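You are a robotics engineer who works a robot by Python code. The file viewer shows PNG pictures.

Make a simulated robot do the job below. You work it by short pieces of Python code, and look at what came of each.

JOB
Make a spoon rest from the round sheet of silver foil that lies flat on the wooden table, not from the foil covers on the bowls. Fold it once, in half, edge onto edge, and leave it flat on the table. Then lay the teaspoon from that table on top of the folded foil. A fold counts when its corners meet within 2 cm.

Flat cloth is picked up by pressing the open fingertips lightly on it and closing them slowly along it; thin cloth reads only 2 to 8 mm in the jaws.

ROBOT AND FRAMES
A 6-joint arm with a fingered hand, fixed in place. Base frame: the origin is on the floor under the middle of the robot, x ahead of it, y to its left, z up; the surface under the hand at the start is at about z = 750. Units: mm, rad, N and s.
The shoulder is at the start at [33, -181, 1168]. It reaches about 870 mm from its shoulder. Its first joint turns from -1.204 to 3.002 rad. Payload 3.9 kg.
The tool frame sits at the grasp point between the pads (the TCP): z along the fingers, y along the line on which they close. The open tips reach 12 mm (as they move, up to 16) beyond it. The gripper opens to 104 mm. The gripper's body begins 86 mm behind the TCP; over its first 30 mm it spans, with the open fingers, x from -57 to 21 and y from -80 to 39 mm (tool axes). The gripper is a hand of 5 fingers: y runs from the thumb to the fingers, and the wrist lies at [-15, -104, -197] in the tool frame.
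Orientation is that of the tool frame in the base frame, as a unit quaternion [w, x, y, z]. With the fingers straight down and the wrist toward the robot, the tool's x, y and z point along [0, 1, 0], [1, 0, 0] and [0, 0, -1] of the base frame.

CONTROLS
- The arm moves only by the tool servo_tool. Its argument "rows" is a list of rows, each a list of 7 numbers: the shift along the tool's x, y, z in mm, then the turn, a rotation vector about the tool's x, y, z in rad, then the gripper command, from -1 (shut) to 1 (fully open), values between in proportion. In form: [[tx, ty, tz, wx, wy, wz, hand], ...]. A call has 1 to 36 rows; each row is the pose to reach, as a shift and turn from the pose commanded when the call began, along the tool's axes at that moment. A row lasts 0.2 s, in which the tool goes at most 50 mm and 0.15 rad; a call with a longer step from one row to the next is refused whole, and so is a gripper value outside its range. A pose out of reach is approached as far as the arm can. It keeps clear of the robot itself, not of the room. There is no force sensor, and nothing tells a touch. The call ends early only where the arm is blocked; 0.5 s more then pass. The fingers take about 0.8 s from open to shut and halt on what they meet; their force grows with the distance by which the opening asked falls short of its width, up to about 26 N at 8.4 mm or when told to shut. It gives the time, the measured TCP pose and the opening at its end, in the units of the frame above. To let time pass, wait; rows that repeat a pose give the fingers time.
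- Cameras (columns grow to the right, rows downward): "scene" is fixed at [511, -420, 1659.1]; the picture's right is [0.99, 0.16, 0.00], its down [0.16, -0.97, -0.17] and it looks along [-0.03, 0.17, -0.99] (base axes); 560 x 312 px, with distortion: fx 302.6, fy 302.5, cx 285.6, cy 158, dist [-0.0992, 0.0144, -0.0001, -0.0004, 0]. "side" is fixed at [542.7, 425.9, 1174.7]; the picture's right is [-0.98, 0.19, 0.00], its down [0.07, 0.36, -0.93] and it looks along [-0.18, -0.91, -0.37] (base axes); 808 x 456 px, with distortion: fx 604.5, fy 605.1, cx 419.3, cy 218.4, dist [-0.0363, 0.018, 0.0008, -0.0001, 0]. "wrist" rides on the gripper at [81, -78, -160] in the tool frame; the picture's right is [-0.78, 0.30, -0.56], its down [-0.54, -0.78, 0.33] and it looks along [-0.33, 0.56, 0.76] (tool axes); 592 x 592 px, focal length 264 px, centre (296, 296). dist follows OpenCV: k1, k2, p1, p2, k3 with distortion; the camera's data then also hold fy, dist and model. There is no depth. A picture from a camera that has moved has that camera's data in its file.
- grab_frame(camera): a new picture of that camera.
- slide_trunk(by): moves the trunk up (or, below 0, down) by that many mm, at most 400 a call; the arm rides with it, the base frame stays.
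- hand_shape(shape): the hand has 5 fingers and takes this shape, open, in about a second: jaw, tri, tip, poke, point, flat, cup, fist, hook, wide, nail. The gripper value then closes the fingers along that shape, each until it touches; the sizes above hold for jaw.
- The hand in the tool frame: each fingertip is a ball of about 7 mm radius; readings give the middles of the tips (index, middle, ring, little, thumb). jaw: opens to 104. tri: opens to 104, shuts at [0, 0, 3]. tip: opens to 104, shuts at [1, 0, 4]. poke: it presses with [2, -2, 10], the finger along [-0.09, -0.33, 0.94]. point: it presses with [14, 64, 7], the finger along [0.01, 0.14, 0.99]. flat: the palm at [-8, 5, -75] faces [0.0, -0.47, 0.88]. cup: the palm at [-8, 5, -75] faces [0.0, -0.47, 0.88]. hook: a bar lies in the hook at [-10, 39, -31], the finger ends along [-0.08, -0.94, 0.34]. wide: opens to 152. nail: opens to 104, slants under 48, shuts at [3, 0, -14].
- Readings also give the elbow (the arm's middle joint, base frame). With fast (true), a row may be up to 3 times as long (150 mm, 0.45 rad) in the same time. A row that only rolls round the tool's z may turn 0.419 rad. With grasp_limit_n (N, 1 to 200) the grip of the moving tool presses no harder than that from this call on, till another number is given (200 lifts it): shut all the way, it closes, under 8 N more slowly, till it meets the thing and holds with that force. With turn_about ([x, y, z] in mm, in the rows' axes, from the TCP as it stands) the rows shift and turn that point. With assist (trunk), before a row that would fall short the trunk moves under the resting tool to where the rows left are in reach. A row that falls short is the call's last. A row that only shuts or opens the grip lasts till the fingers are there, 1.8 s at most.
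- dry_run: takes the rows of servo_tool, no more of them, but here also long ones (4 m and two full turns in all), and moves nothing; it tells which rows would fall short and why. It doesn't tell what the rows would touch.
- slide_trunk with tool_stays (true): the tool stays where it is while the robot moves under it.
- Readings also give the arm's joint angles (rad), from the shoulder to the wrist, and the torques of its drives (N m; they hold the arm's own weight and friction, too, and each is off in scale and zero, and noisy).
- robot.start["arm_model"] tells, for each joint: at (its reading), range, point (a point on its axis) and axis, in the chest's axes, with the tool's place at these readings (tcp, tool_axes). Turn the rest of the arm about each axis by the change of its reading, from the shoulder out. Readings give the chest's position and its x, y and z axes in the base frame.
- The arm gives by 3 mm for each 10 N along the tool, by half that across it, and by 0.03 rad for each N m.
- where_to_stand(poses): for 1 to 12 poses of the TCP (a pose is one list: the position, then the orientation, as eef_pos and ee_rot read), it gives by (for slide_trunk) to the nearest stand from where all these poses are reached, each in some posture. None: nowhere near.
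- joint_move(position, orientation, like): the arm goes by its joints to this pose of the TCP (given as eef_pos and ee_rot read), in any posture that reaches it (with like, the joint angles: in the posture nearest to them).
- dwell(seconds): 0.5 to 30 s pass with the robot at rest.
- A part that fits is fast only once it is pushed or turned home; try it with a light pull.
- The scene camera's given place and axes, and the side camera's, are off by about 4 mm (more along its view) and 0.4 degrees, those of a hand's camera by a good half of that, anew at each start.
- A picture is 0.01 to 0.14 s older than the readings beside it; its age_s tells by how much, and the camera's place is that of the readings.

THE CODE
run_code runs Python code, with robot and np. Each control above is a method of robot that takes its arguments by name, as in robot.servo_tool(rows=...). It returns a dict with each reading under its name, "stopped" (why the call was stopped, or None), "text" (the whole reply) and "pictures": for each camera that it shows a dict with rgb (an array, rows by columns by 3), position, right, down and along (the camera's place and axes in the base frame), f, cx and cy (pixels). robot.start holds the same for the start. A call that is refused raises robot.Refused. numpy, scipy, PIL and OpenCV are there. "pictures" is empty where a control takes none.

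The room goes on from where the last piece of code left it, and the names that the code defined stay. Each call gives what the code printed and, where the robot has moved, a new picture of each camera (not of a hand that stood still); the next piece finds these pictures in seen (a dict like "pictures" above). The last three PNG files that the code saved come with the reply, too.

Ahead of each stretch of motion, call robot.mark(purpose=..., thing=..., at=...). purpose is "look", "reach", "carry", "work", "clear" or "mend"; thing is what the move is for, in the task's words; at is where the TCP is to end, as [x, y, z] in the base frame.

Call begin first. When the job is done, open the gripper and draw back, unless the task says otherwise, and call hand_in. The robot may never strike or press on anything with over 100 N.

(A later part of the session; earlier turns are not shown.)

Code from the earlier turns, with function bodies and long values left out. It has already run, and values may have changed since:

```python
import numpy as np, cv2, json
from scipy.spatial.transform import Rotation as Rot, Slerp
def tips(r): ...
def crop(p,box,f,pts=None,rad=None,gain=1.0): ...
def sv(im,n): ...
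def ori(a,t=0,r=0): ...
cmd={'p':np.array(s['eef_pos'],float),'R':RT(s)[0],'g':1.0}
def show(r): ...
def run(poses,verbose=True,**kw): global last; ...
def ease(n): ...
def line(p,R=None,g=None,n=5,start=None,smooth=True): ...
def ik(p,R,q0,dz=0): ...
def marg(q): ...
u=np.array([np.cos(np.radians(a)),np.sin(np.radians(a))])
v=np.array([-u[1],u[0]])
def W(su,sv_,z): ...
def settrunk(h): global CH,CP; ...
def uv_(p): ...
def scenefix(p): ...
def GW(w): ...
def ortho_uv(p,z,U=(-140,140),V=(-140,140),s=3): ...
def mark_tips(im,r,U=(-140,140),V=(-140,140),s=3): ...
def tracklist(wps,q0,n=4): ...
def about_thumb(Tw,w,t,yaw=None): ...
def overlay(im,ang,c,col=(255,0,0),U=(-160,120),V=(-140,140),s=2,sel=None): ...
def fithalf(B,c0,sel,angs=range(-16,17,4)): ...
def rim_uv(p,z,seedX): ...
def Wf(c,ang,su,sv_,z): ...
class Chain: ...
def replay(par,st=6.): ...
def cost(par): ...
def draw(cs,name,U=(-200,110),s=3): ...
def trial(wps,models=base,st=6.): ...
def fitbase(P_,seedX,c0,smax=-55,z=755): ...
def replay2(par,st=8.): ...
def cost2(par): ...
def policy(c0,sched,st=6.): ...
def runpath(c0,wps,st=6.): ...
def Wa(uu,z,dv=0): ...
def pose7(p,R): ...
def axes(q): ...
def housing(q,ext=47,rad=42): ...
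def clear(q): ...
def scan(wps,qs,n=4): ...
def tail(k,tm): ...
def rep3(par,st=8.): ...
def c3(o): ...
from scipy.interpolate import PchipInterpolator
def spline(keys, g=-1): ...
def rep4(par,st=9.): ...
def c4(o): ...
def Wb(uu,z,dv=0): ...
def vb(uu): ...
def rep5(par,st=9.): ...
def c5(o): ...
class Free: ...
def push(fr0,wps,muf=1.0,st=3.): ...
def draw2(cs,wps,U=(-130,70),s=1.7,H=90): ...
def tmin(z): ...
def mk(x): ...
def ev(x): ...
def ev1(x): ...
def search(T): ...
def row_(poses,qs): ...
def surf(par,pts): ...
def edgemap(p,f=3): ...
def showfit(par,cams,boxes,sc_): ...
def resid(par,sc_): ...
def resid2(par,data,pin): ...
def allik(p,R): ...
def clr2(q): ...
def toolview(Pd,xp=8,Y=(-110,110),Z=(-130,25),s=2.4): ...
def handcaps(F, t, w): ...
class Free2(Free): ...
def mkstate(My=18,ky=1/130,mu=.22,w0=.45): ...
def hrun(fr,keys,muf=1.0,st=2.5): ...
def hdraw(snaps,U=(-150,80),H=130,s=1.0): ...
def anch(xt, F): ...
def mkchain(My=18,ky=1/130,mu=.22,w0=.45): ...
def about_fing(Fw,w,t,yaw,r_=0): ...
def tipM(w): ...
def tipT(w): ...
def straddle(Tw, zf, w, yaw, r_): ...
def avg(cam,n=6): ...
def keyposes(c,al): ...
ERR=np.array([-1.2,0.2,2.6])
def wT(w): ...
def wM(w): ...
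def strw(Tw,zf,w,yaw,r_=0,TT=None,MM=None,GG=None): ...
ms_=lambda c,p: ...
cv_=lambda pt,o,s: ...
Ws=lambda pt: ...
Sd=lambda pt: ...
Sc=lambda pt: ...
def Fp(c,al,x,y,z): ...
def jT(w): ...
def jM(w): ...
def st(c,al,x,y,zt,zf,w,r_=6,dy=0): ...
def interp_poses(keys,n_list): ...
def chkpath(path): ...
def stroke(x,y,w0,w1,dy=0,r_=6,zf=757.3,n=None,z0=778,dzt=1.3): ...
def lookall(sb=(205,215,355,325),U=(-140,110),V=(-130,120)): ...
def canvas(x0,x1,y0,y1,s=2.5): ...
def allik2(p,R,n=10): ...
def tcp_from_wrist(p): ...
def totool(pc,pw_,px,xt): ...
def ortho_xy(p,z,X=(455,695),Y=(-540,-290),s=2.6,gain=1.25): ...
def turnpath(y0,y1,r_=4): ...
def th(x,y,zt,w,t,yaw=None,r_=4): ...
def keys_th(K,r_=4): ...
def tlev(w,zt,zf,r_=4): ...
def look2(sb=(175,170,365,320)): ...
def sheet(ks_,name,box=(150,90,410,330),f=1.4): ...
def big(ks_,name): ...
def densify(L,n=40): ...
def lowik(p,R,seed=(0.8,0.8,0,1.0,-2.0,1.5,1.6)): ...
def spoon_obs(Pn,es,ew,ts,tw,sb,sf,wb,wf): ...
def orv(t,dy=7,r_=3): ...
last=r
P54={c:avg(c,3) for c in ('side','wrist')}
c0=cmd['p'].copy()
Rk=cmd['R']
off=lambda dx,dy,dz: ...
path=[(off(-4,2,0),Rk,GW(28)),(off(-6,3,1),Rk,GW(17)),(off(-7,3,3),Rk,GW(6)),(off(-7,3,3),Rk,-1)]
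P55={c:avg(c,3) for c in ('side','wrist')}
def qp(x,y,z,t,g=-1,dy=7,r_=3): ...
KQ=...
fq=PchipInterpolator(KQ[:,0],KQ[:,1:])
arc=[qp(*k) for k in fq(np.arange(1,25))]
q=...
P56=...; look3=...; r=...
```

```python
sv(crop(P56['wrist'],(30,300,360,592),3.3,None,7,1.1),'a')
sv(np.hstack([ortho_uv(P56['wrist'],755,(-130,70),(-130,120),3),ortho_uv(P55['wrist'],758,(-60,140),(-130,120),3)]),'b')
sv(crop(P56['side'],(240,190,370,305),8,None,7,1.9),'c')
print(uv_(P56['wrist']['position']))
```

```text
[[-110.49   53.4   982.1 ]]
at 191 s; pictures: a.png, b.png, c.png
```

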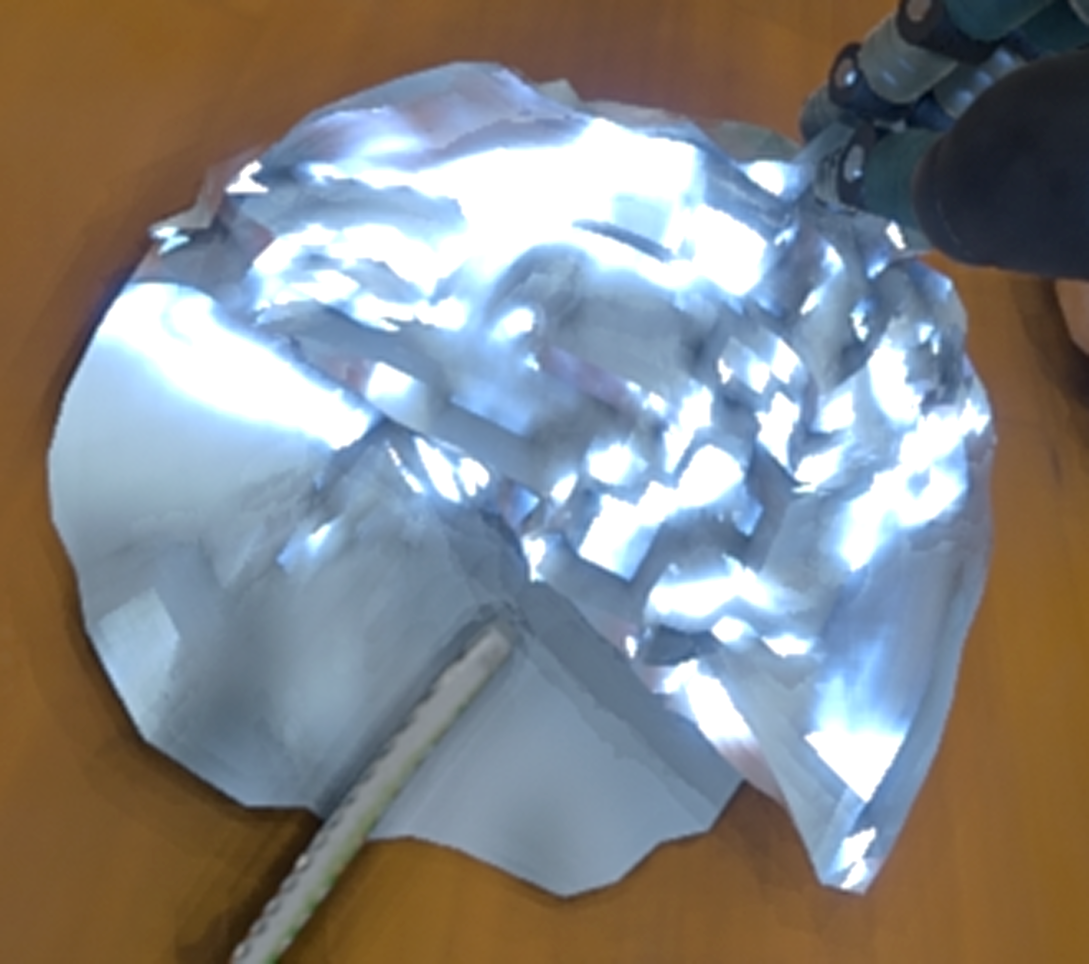

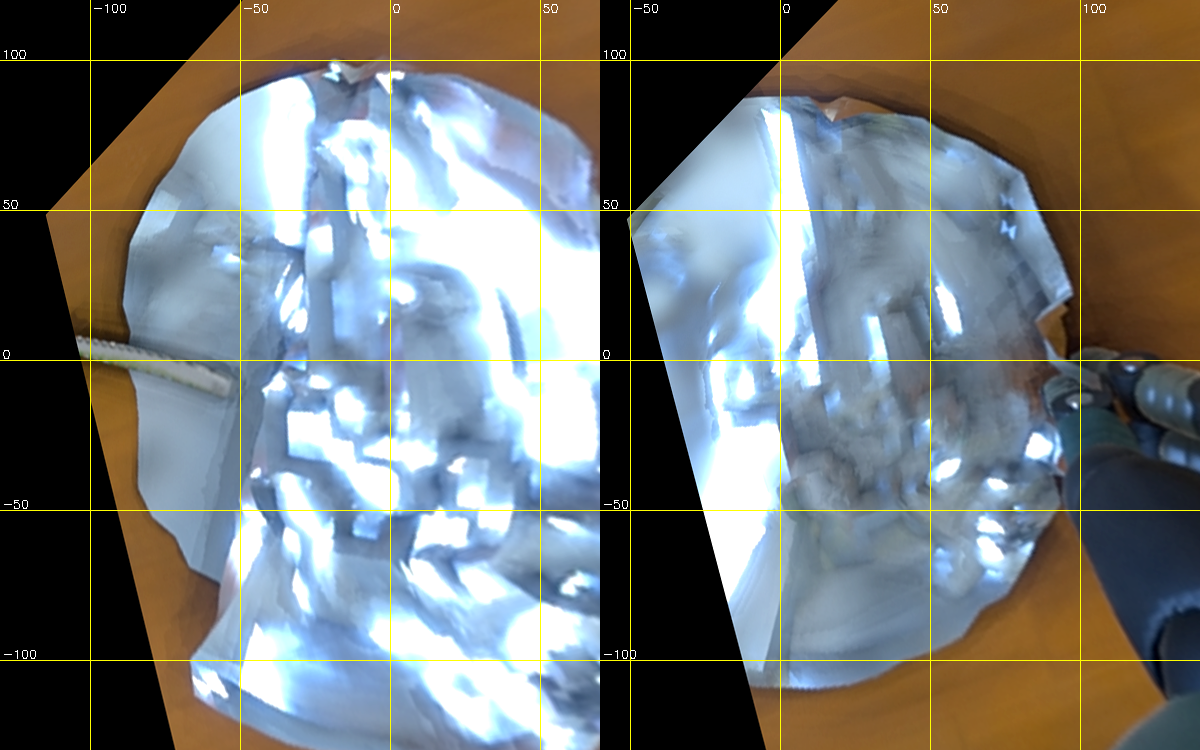

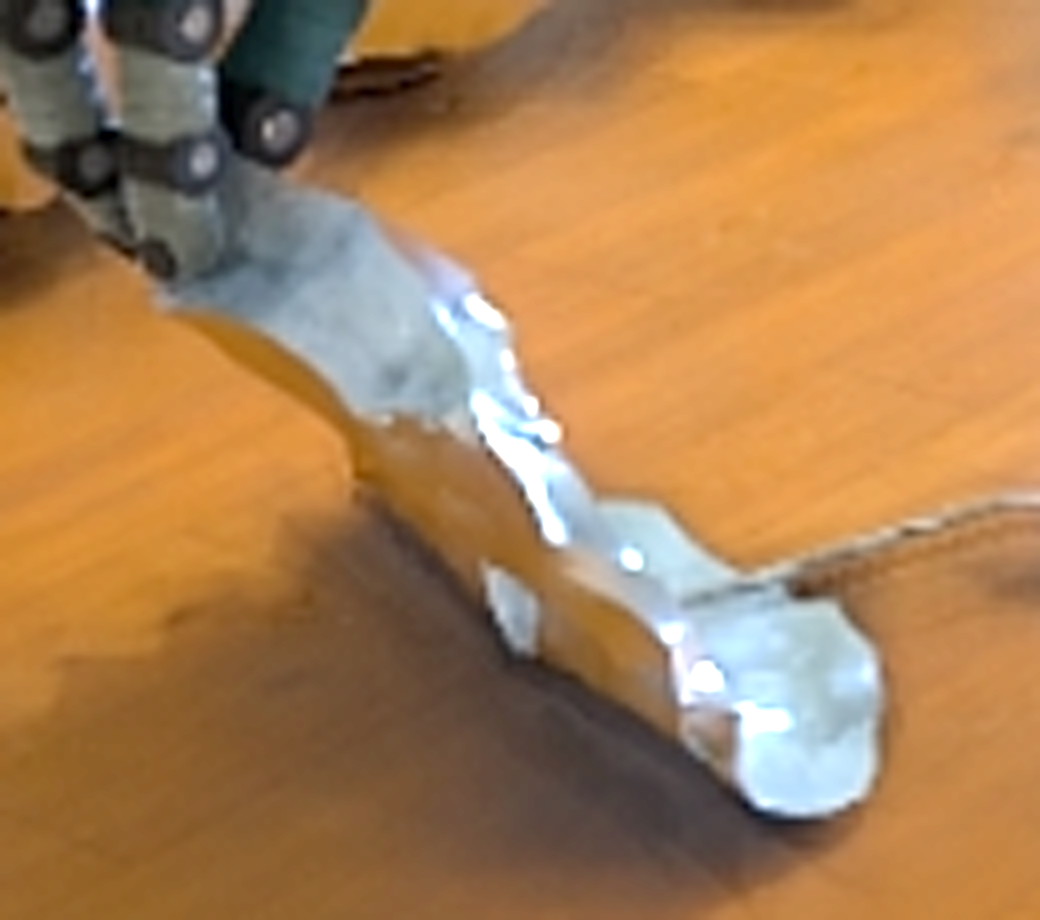

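```python
KQ2=np.array([(0,*fq(10)),(3,57,-9,832,-13),(6,83,-10,798,-6),(8,94,-10,772,-2),(9,93,-10,765,-2),(10,88,-10,763.5,-2),(12,76,-9,763.5,-2)])
f2=PchipInterpolator(KQ2[:,0],KQ2[:,1:]);path=[qp(*k) for k in f2(np.arange(1,13))]
if chkpath(path):
    robot.mark(purpose='mend',thing='round sheet of silver foil',at=path[-1][0].tolist())
    r=run(path,grasp_limit_n=12)
    P57=look3((185,195,425,320))
    sv(crop(P57['wrist'],(0,280,400,592),2.7,None,7,1.1),'b')
```

```text
12 step 16 0.044 clear [105.0, 113.0, 131.0, 125.0, 118.0] every row is in reach
t 194.0 stopped None pos [ 657.7 -377.4  767.5] err [-0.57  0.27  1.61] roterr(deg) [-0.16  0.13  0.15] w 0.0
 tips tool [[8.6, 3.9, 3.7], [-10.9, 2.9, 4.8], [-26.8, -0.3, 0.6], [-42.3, 2.2, -12.6], [-0.7, -4.4, 4.2]]
 tips world [[656.4, -367.9, 764.3], [666.0, -384.8, 762.3], [671.7, -400.2, 765.6], [682.1, -412.7, 778.2], [654.4, -380.1, 763.1]]
 q [1.031, 0.579, 0.0, 0.682, -2.175, 1.307, 2.093] tau [17.89, 5.4, -0.37, 7.07, 1.5, -0.38, -0.12]
at 194 s; pictures: scene, wrist, side, a.png, c.png, b.png
```

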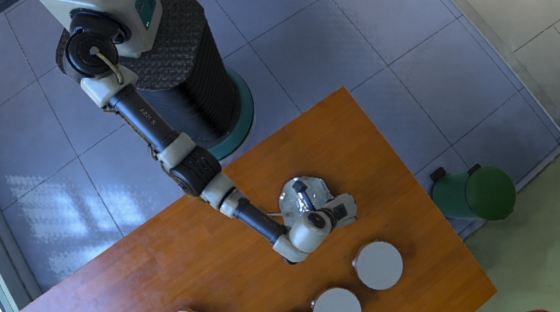

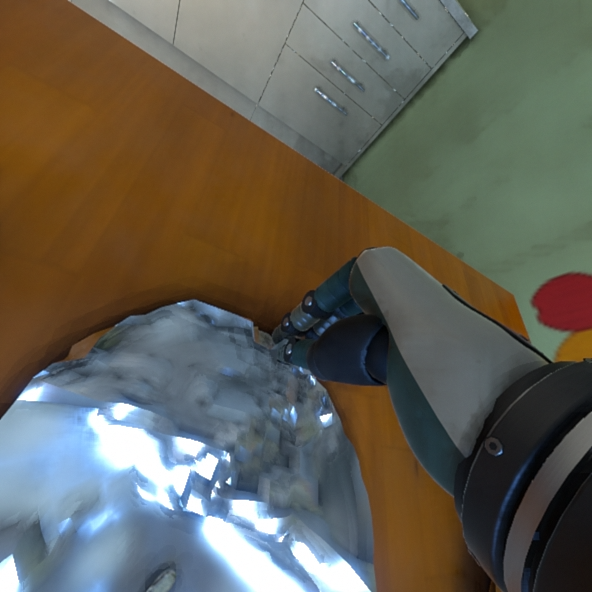

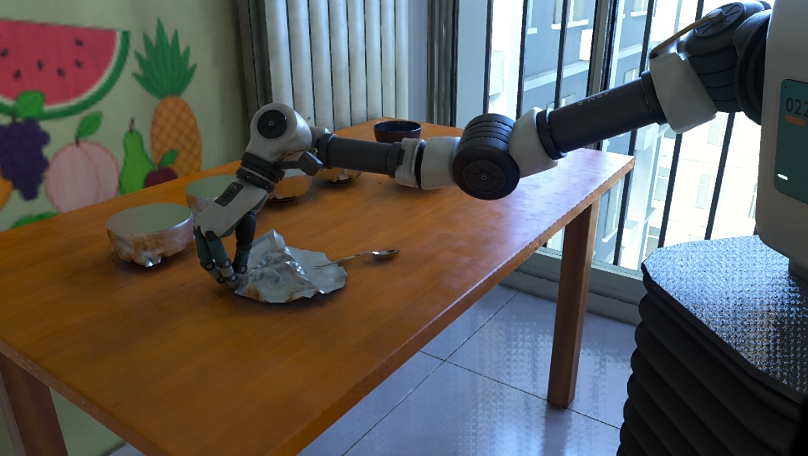

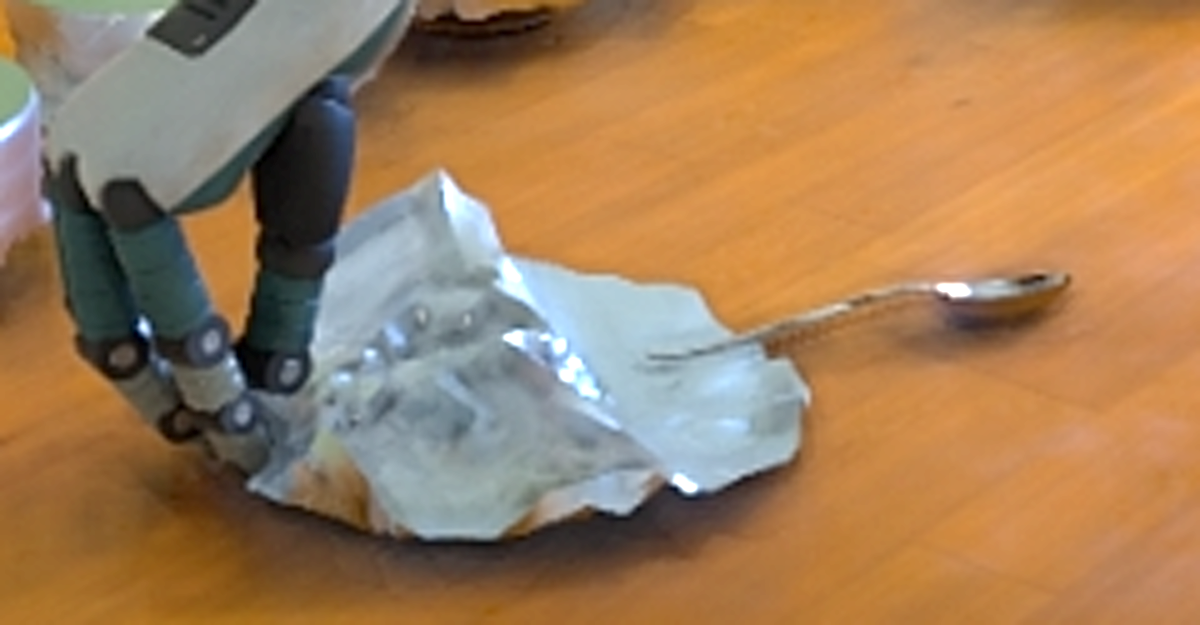

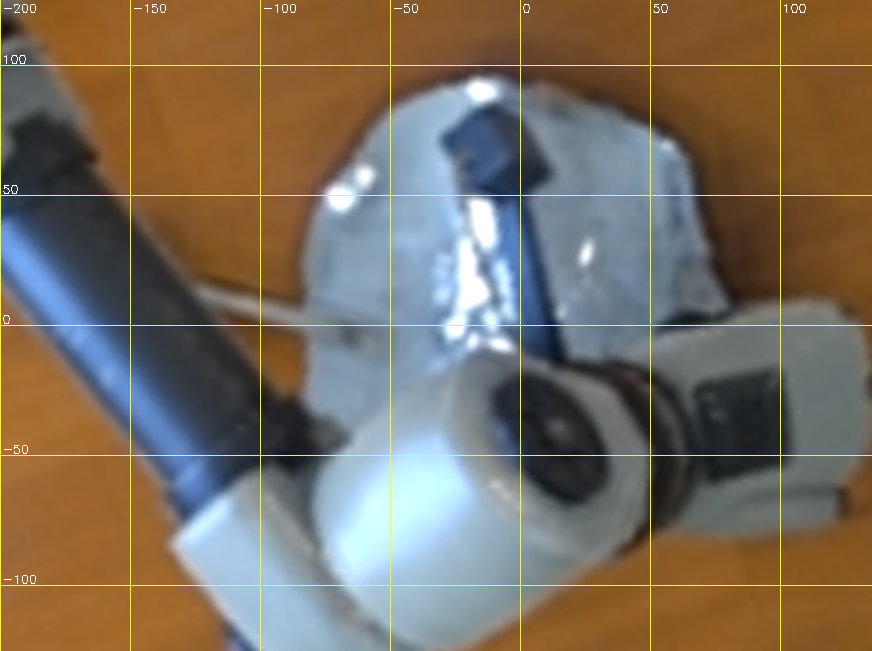

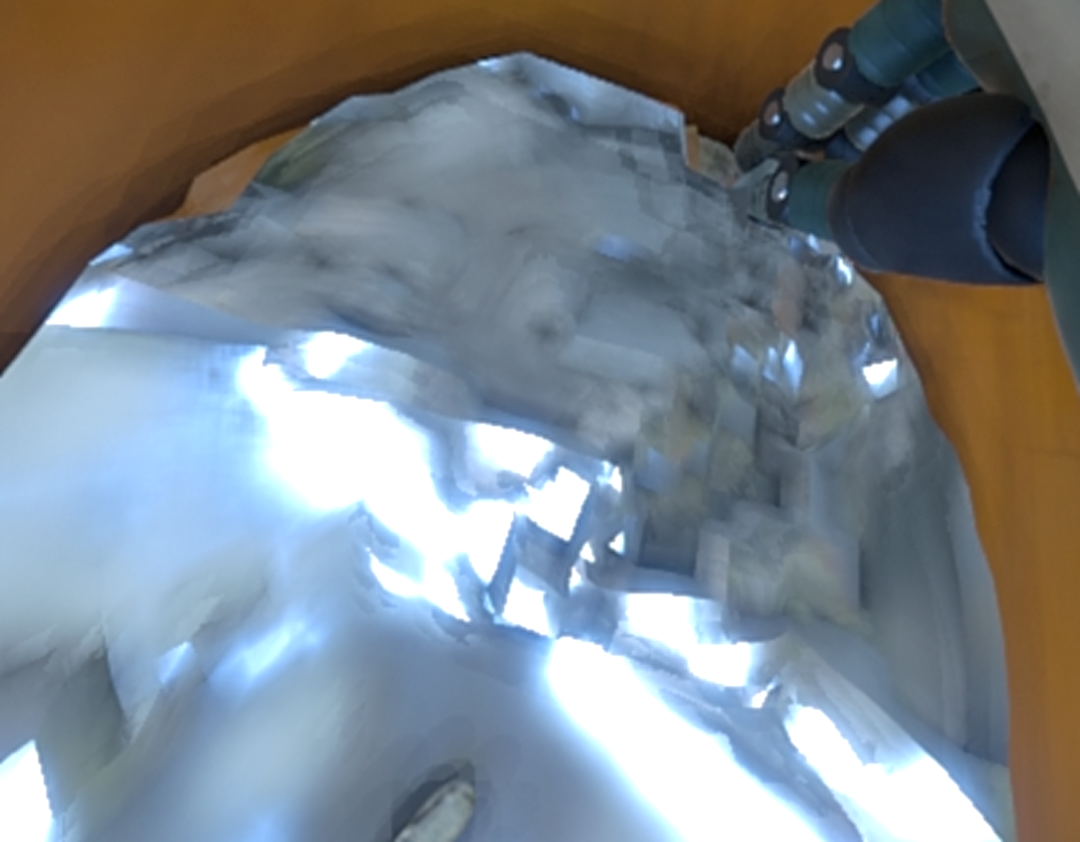

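```python
path=[qp(x,-10,z,-2) for x,z in ((83,764),(93,765),(101,765),(106,765))]
path+=[qp(106,-10,766,-2,GW(14)),qp(107,-10,774,-2,GW(28)),qp(106,-10,792,-3,GW(36))]
if chkpath(path):
    robot.mark(purpose='mend',thing='round sheet of silver foil',at=path[-1][0].tolist())
    r=run(path,grasp_limit_n=12)
    P58=look3((185,195,425,320))
    sv(crop(P58['wrist'],(0,280,400,592),2.7,None,7,1.1),'b')
```

```text
7 step 18 0.017 clear [123.0, 131.0, 145.0, 145.0] every row is in reach
t 195.9 stopped None pos [ 685.3 -368.1  795.3] err [-0.52 -2.17  0.91] roterr(deg) [0.31 0.28 0.24] w 34.2
 tips tool [[5.9, 24.8, 5.4], [-11.0, 24.9, 4.9], [-28.0, 25.3, -0.4], [-42.5, 26.5, -12.1], [0.0, -25.9, 2.9]]
 tips world [[703.2, -349.5, 791.5], [712.3, -363.8, 791.1], [721.6, -378.3, 795.5], [730.2, -390.7, 806.5], [663.5, -381.7, 791.1]]
 q [1.175, 0.539, 0.0, 0.538, -2.236, 1.297, 2.061] tau [19.43, 4.11, -0.37, 7.37, 1.57, -0.39, -0.13]
at 196 s; pictures: scene, wrist, side, a.png, c.png, b.png
```

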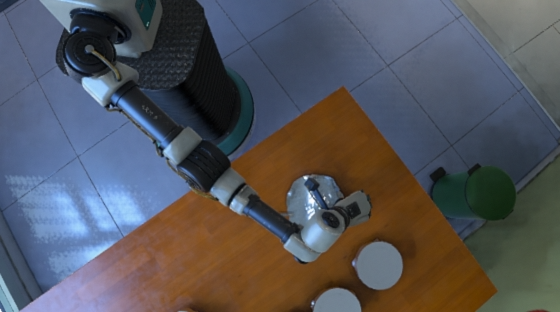

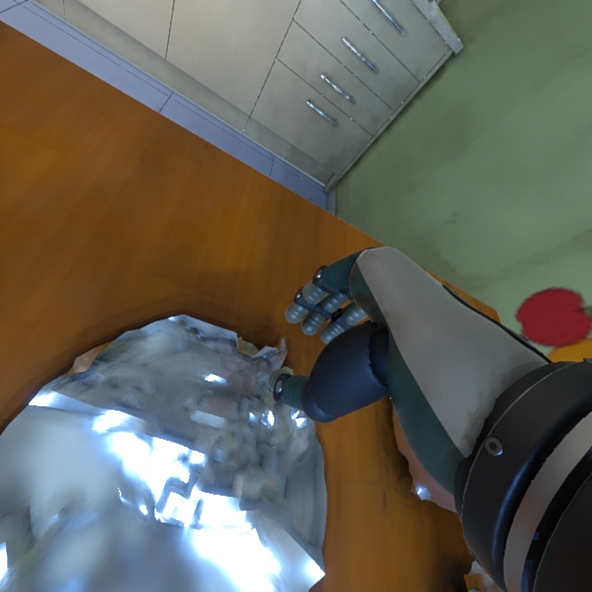

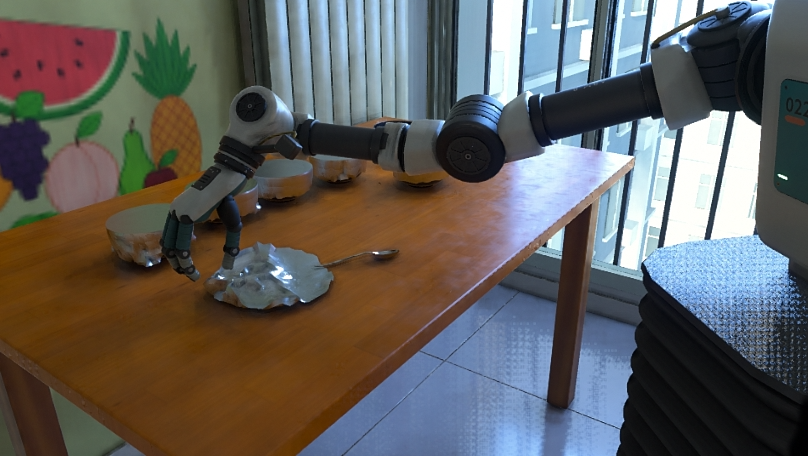

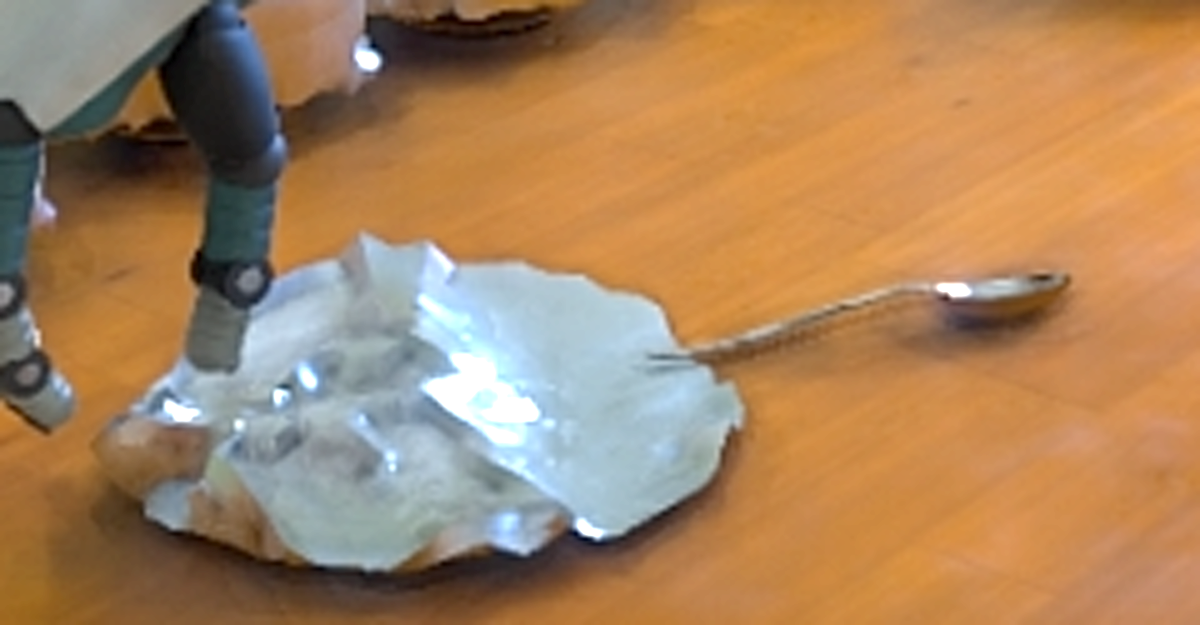

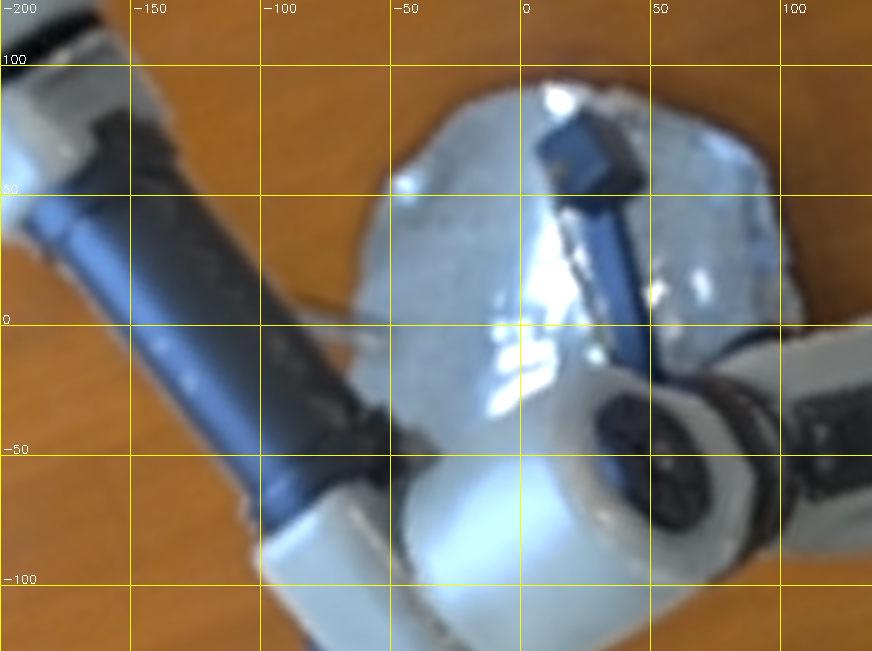

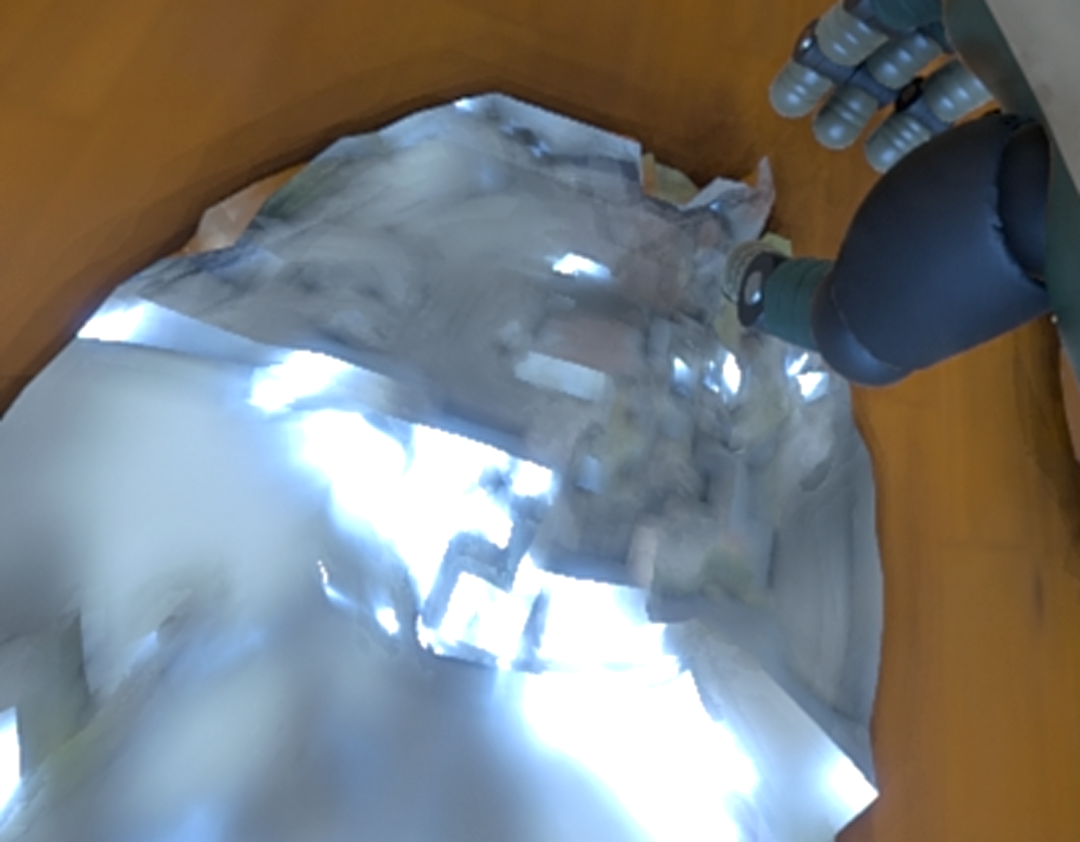

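```python
Rb=ori(98.5,0,0);Pb=W(-162,24.5,763.2)
for nm,p,R in [('grasp',Pb,Rb),('place',W(-86,24,766),ori(98.5,0,-4)),('place2',W(-86,10,766),ori(106,0,-4))]:
    q,e=lowik(p,R);print(nm,np.round(p),q,round(e,1),round(marg(q),2),np.round(clr2(q)))
p0=cmd['p'].copy();Ph=Pb+[0,0,32]-ERR;sl=Slerp([0,1],Rot.concatenate([cmd['R'],Rb]))
path=[(np.r_[(p0+(Ph-p0)*k)[:2],p0[2]+(Ph[2]-p0[2])*k+25*np.sin(np.pi*k**.6)],sl(min(k,1)),GW(36+12*min(1,2*k))) for k in ease(14)]
print([round(p[2]) for p,R,g in path])
if chkpath(path):
    robot.mark(purpose='reach',thing='teaspoon',at=Pb.tolist())
    r=run(path,grasp_limit_n=200)
    P59={c:avg(c,3) for c in ('side','wrist','scene')}
    sv(crop(P59['side'],(195,195,425,315),5,None,7,1.7),'a')
    sv(np.hstack([ortho_uv(P59['wrist'],760,(-210,-90),(-40,80),5),ortho_uv(scenefix(P59['scene']),760,(-110,140),(-125,115),2.5)]),'b')
```

```text
grasp [ 428. -448.  763.] [ 0.65  0.92  0.    0.98 -1.78  1.98  1.11] 0.0 0.02 [135. 111.]
place [ 497. -417.  766.] [ 0.87  0.76  0.    0.83 -1.98  1.97  1.06] 0.0 0.04 [137. 112.]
place2 [ 503. -429.  766.] [ 0.96  0.74  0.    0.7  -2.11  2.01  0.87] 6.4 0.0 [139. 125.]
[801, 807, 813, 817, 819, 818, 815, 811, 807, 802, 798, 795, 793, 793]
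14 step 29 0.124 clear [147.0, 140.0, 128.0, 121.0, 177.0, 177.0] every row is in reach
t 199.3 stopped None pos [ 426.  -448.5  793.4] err [-3.02 -0.04  0.8 ] roterr(deg) [-0.06 -0.69 -0.24] w 47.4
 tips tool [[5.9, 30.9, 3.5], [-10.3, 30.9, 3.8], [-27.6, 31.8, -0.2], [-43.3, 33.7, -11.9], [-0.6, -31.4, 2.4]]
 tips world [[415.8, -418.8, 789.7], [431.8, -416.4, 789.6], [448.7, -413.1, 793.8], [463.9, -408.9, 805.7], [431.1, -479.5, 791.1]]
 q [0.642, 0.951, 0.0, 1.052, -1.726, 2.009, 1.18] tau [11.76, 10.61, -0.32, 4.09, 1.49, 0.27, -0.05]
at 199 s; pictures: scene, wrist, side, a.png, b.png
```

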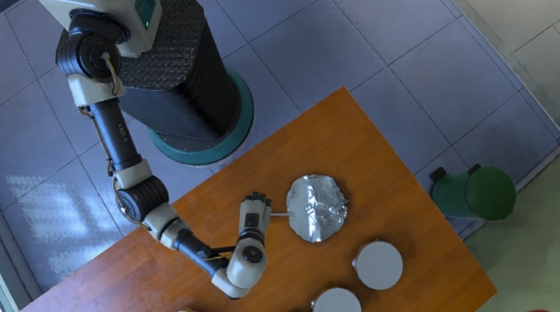

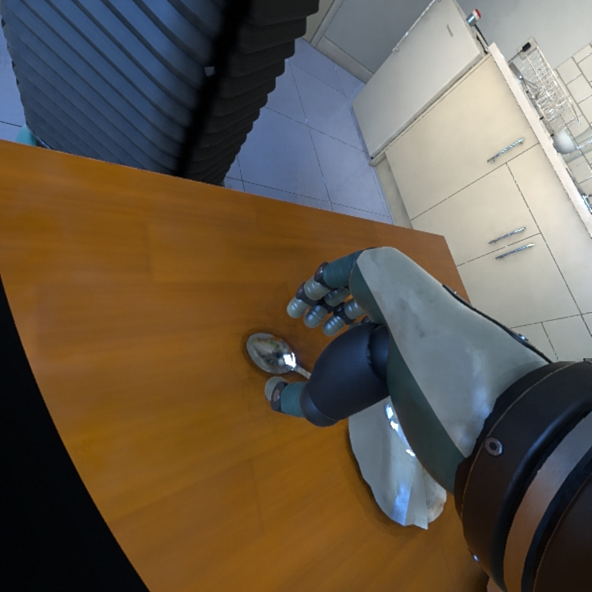

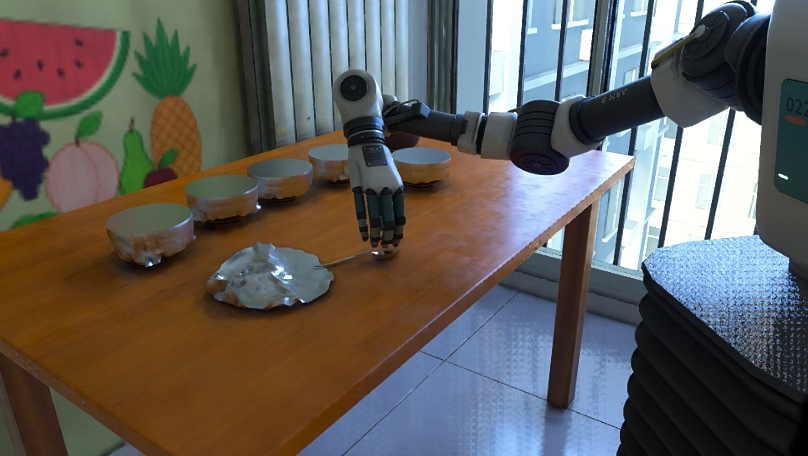

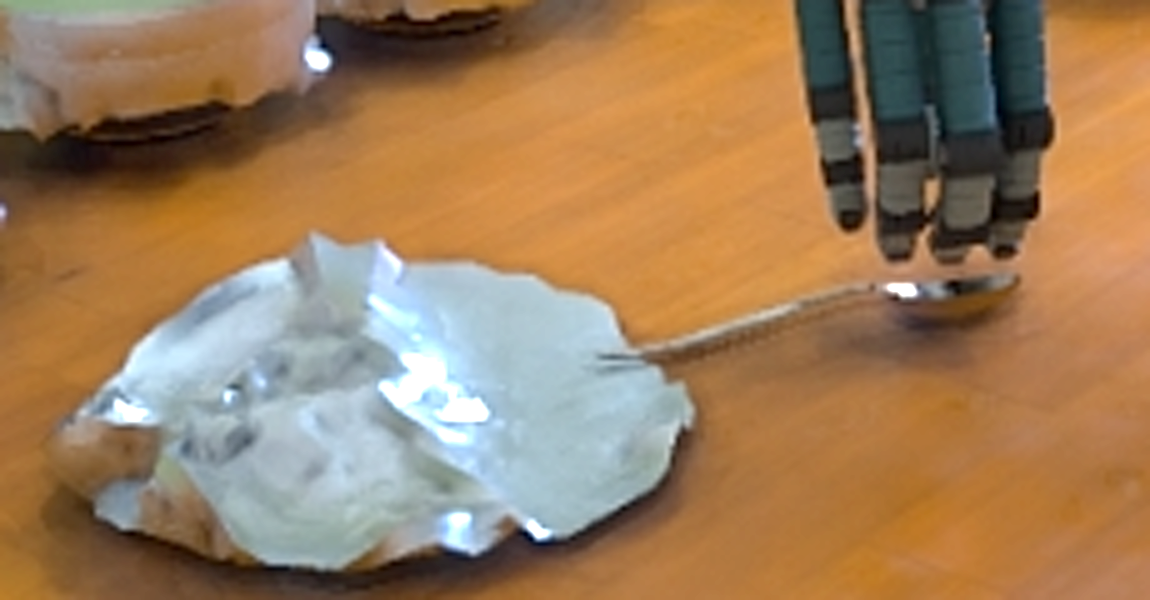

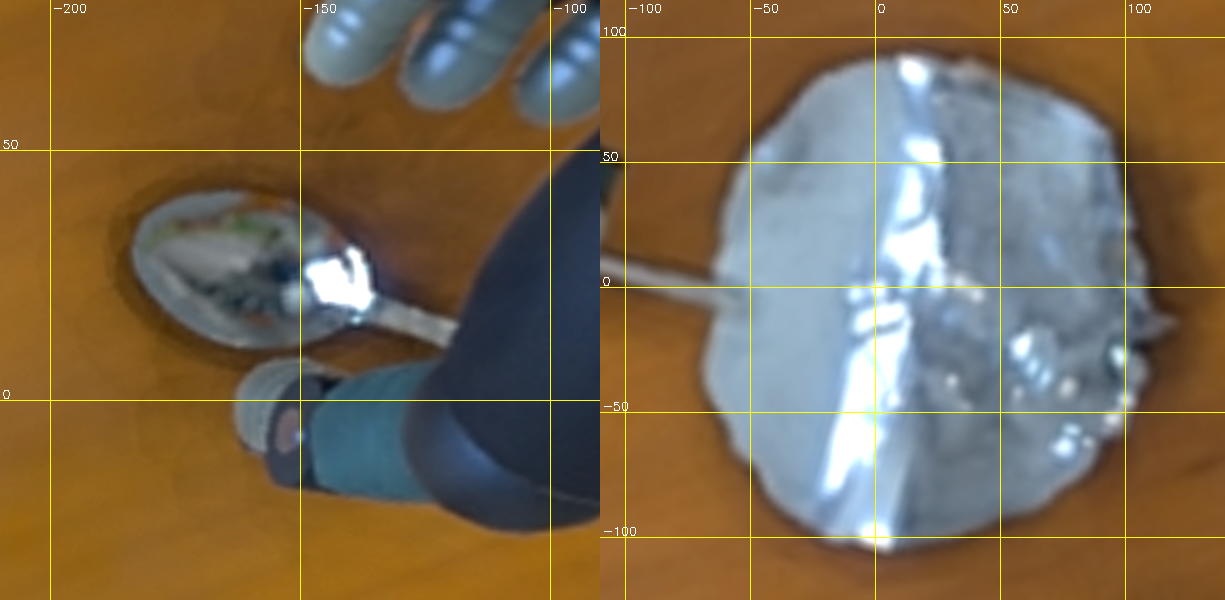

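```python
Rb=ori(96,-1,-5)
for nm,p,R in [('grasp',W(-161,26,763),Rb),('up',W(-120,26,780),ori(96,-1,-11)),('place',W(-80,26,765),ori(96,-1,-5)),('place2',W(-80,26,765),ori(94,-1,-3))]:
    q,e=lowik(p,R);print(nm,np.round(p),q,round(e,1),round(marg(q),2),np.round(clr2(q)))
Pb=W(-161.5,26.5,762.6)
print(np.round(uv_(Pb+Rb.apply([[6,21,4],[-11,21,4],[0,-21,3]])),1))
Pc=Pb-np.array([-2.0,-0.3,1.8])
path=line(Pc,Rb,GW(44),n=5)
if chkpath(path):
    r=run(path,grasp_limit_n=200);print(uv_(tips(r)))
    P60={c:avg(c,3) for c in ('side','wrist')}
    sv(crop(P60['wrist'],(190,240,390,440),5,None,7,1.3),'a')
```

```text
grasp [ 428. -446.  763.] [ 0.54  0.97  0.    1.05 -1.63  1.86  1.12] 0.0 0.15 [130. 113.]
up [ 465. -429.  780.] [ 0.62  0.93  0.    1.06 -1.64  1.82  1.12] 0.0 0.19 [143. 110.]
place [ 502. -412.  765.] [ 0.85  0.77  0.    0.84 -1.94  1.93  1.1 ] 0.0 0.08 [132. 109.]
place2 [ 502. -412.  765.] [ 0.86  0.76  0.    0.82 -1.96  1.93  1.14] 0.0 0.07 [133. 110.]
[[-160.    48.3  758.5]
 [-144.    42.7  759.9]
 [-168.1    6.6  759.2]]
5 step 9 0.029 clear [120.0, 113.0, 112.0] every row is in reach
t 200.7 stopped None pos [ 428.7 -447.6  763.7] err [-0.73 -1.66  2.9 ] roterr(deg) [ 0.01 -0.1   0.01] w 44.3
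 tips tool [[6.2, 28.8, 3.9], [-11.4, 28.9, 3.5], [-27.7, 30.0, 0.8], [-43.3, 32.4, -12.2], [0.5, -30.0, 3.1]]
 tips world [[419.9, -419.5, 759.8], [437.3, -417.6, 761.7], [453.1, -414.9, 765.9], [467.2, -411.3, 780.3], [431.6, -477.4, 760.0]]
 q [0.534, 0.965, 0.0, 1.056, -1.635, 1.861, 1.133] tau [10.88, 11.22, -0.31, 3.75, 1.52, 0.24, -0.12]
[[-157.04   53.93  759.77]
 [-140.48   48.29  761.73]
 [-125.02   44.06  765.89]
 [-110.72   41.42  780.26]
 [-170.88   -3.51  760.05]]
at 201 s; pictures: scene, wrist, side, a.png
```

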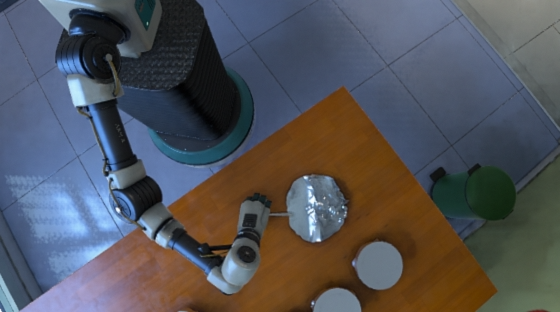

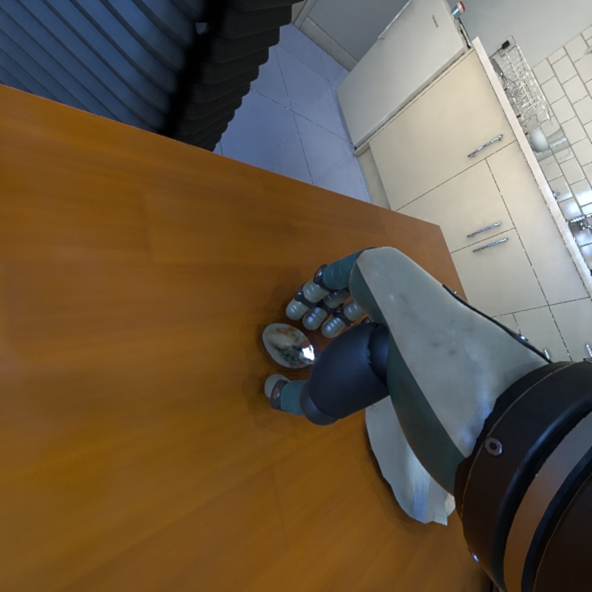

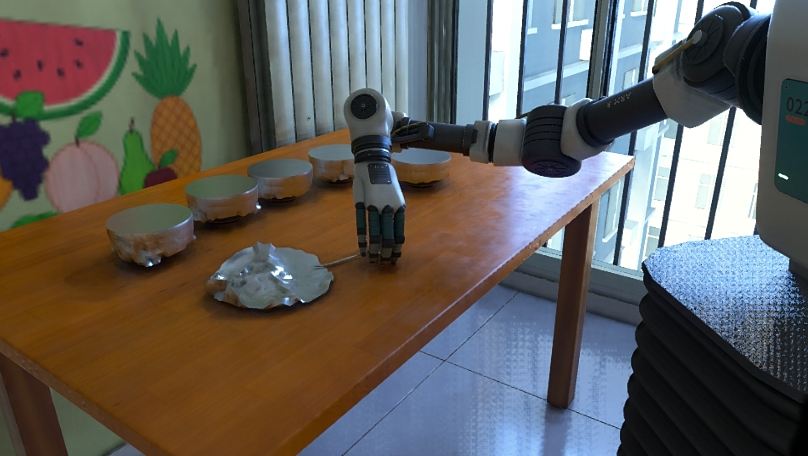

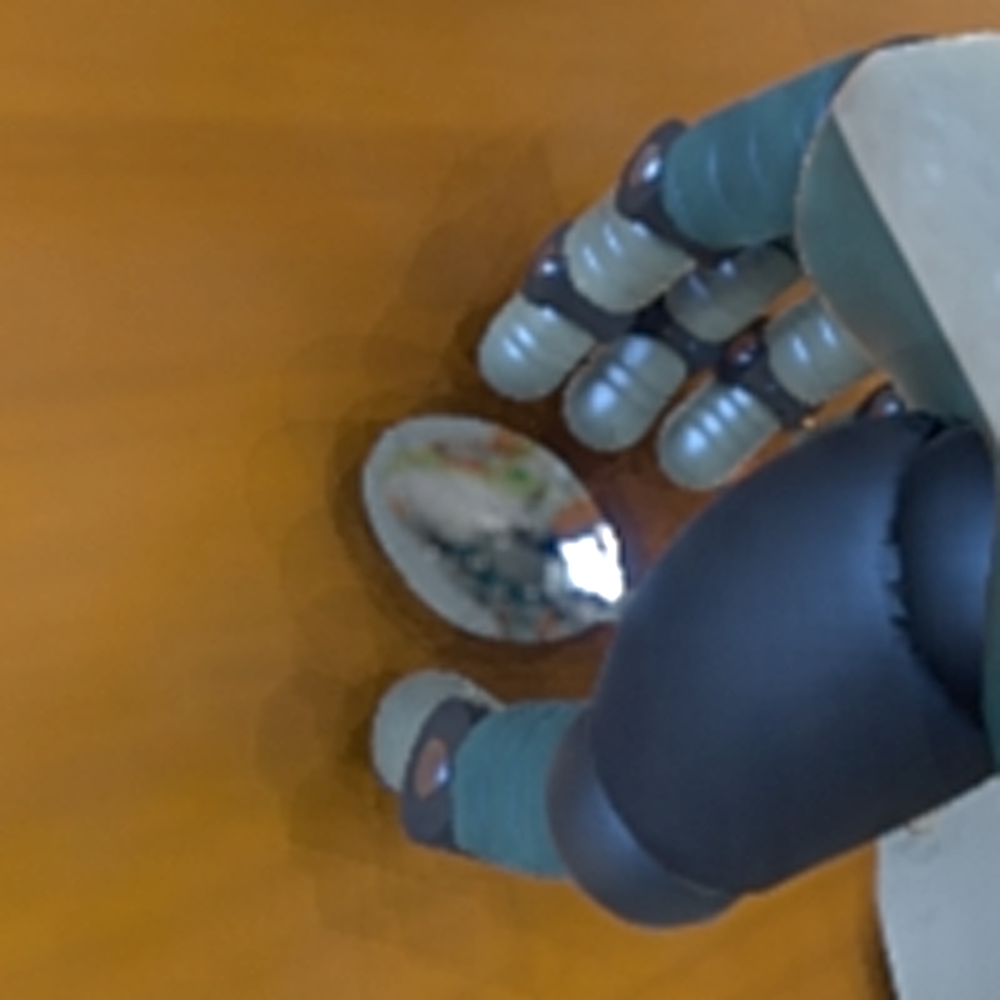

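```python
Pc2=Pc+[0,0.8,-1.3]
r=run([(Pc2,Rb,GW(38)),(Pc2,Rb,-1)],grasp_limit_n=8);print(uv_(tips(r)))
if 20<r['grip_width']<33:
    robot.mark(purpose='carry',thing='teaspoon',at=W(-80,26,765).tolist())
    r=run([(Pc2+[0,0,6],ori(96,-1,-7),-1),(Pc2+[0,0,14],ori(96,-1,-10),-1),(Pc2+[0,0,20],ori(96,-1,-11),-1)],grasp_limit_n=8)
P61={c:avg(c,3) for c in ('side','wrist','scene')}
sv(crop(P61['wrist'],(190,240,420,470),4,None,7,1.3),'a')
sv(crop(P61['side'],(195,195,425,315),5,None,7,1.7),'b')
sv(ortho_uv(scenefix(P61['scene']),775,(-190,135),(-125,115),3),'c')
```

```text
t 201.9 stopped None pos [ 429.1 -445.2  762.4] err [-0.33 -0.06  2.9 ] roterr(deg) [0.11 0.13 0.02] w 24.6
 tips tool [[5.8, 15.5, 4.1], [-11.1, 18.9, 4.0], [-27.9, 12.8, 0.3], [-42.3, 15.7, -11.4], [-0.2, -20.6, 2.9]]
 tips world [[422.1, -430.3, 758.1], [438.5, -425.2, 759.7], [455.4, -429.6, 764.7], [468.4, -425.6, 777.7], [431.7, -465.6, 759.1]]
 q [0.536, 0.96, 0.0, 1.054, -1.639, 1.862, 1.133] tau [10.0, 10.85, -0.34, 3.61, 1.34, 0.16, -0.13]
[[-159.61   43.24  758.13]
 [-142.6    40.95  759.73]
 [-129.09   29.74  764.72]
 [-115.6    27.9   777.66]
 [-165.81    7.17  759.12]]
t 203.1 stopped None pos [ 428.1 -445.7  780.7] err [-1.33 -0.56  1.2 ] roterr(deg) [0.03 0.03 0.09] w 1.9
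 tips tool [[6.0, 3.4, 4.0], [-11.3, 6.2, 4.0], [-28.3, 3.7, 1.0], [-41.9, 5.3, -11.8], [-0.2, -14.3, 3.0]]
 tips world [[422.6, -442.8, 775.7], [439.2, -438.2, 779.0], [455.5, -439.1, 785.2], [466.2, -436.7, 800.4], [430.4, -459.8, 777.5]]
 q [0.429, 1.049, 0.0, 1.157, -1.473, 1.745, 1.122] tau [9.16, 12.96, -0.41, 3.8, 1.68, -0.02, -0.07]
at 203 s; pictures: scene, wrist, side, a.png, b.png, c.png
```

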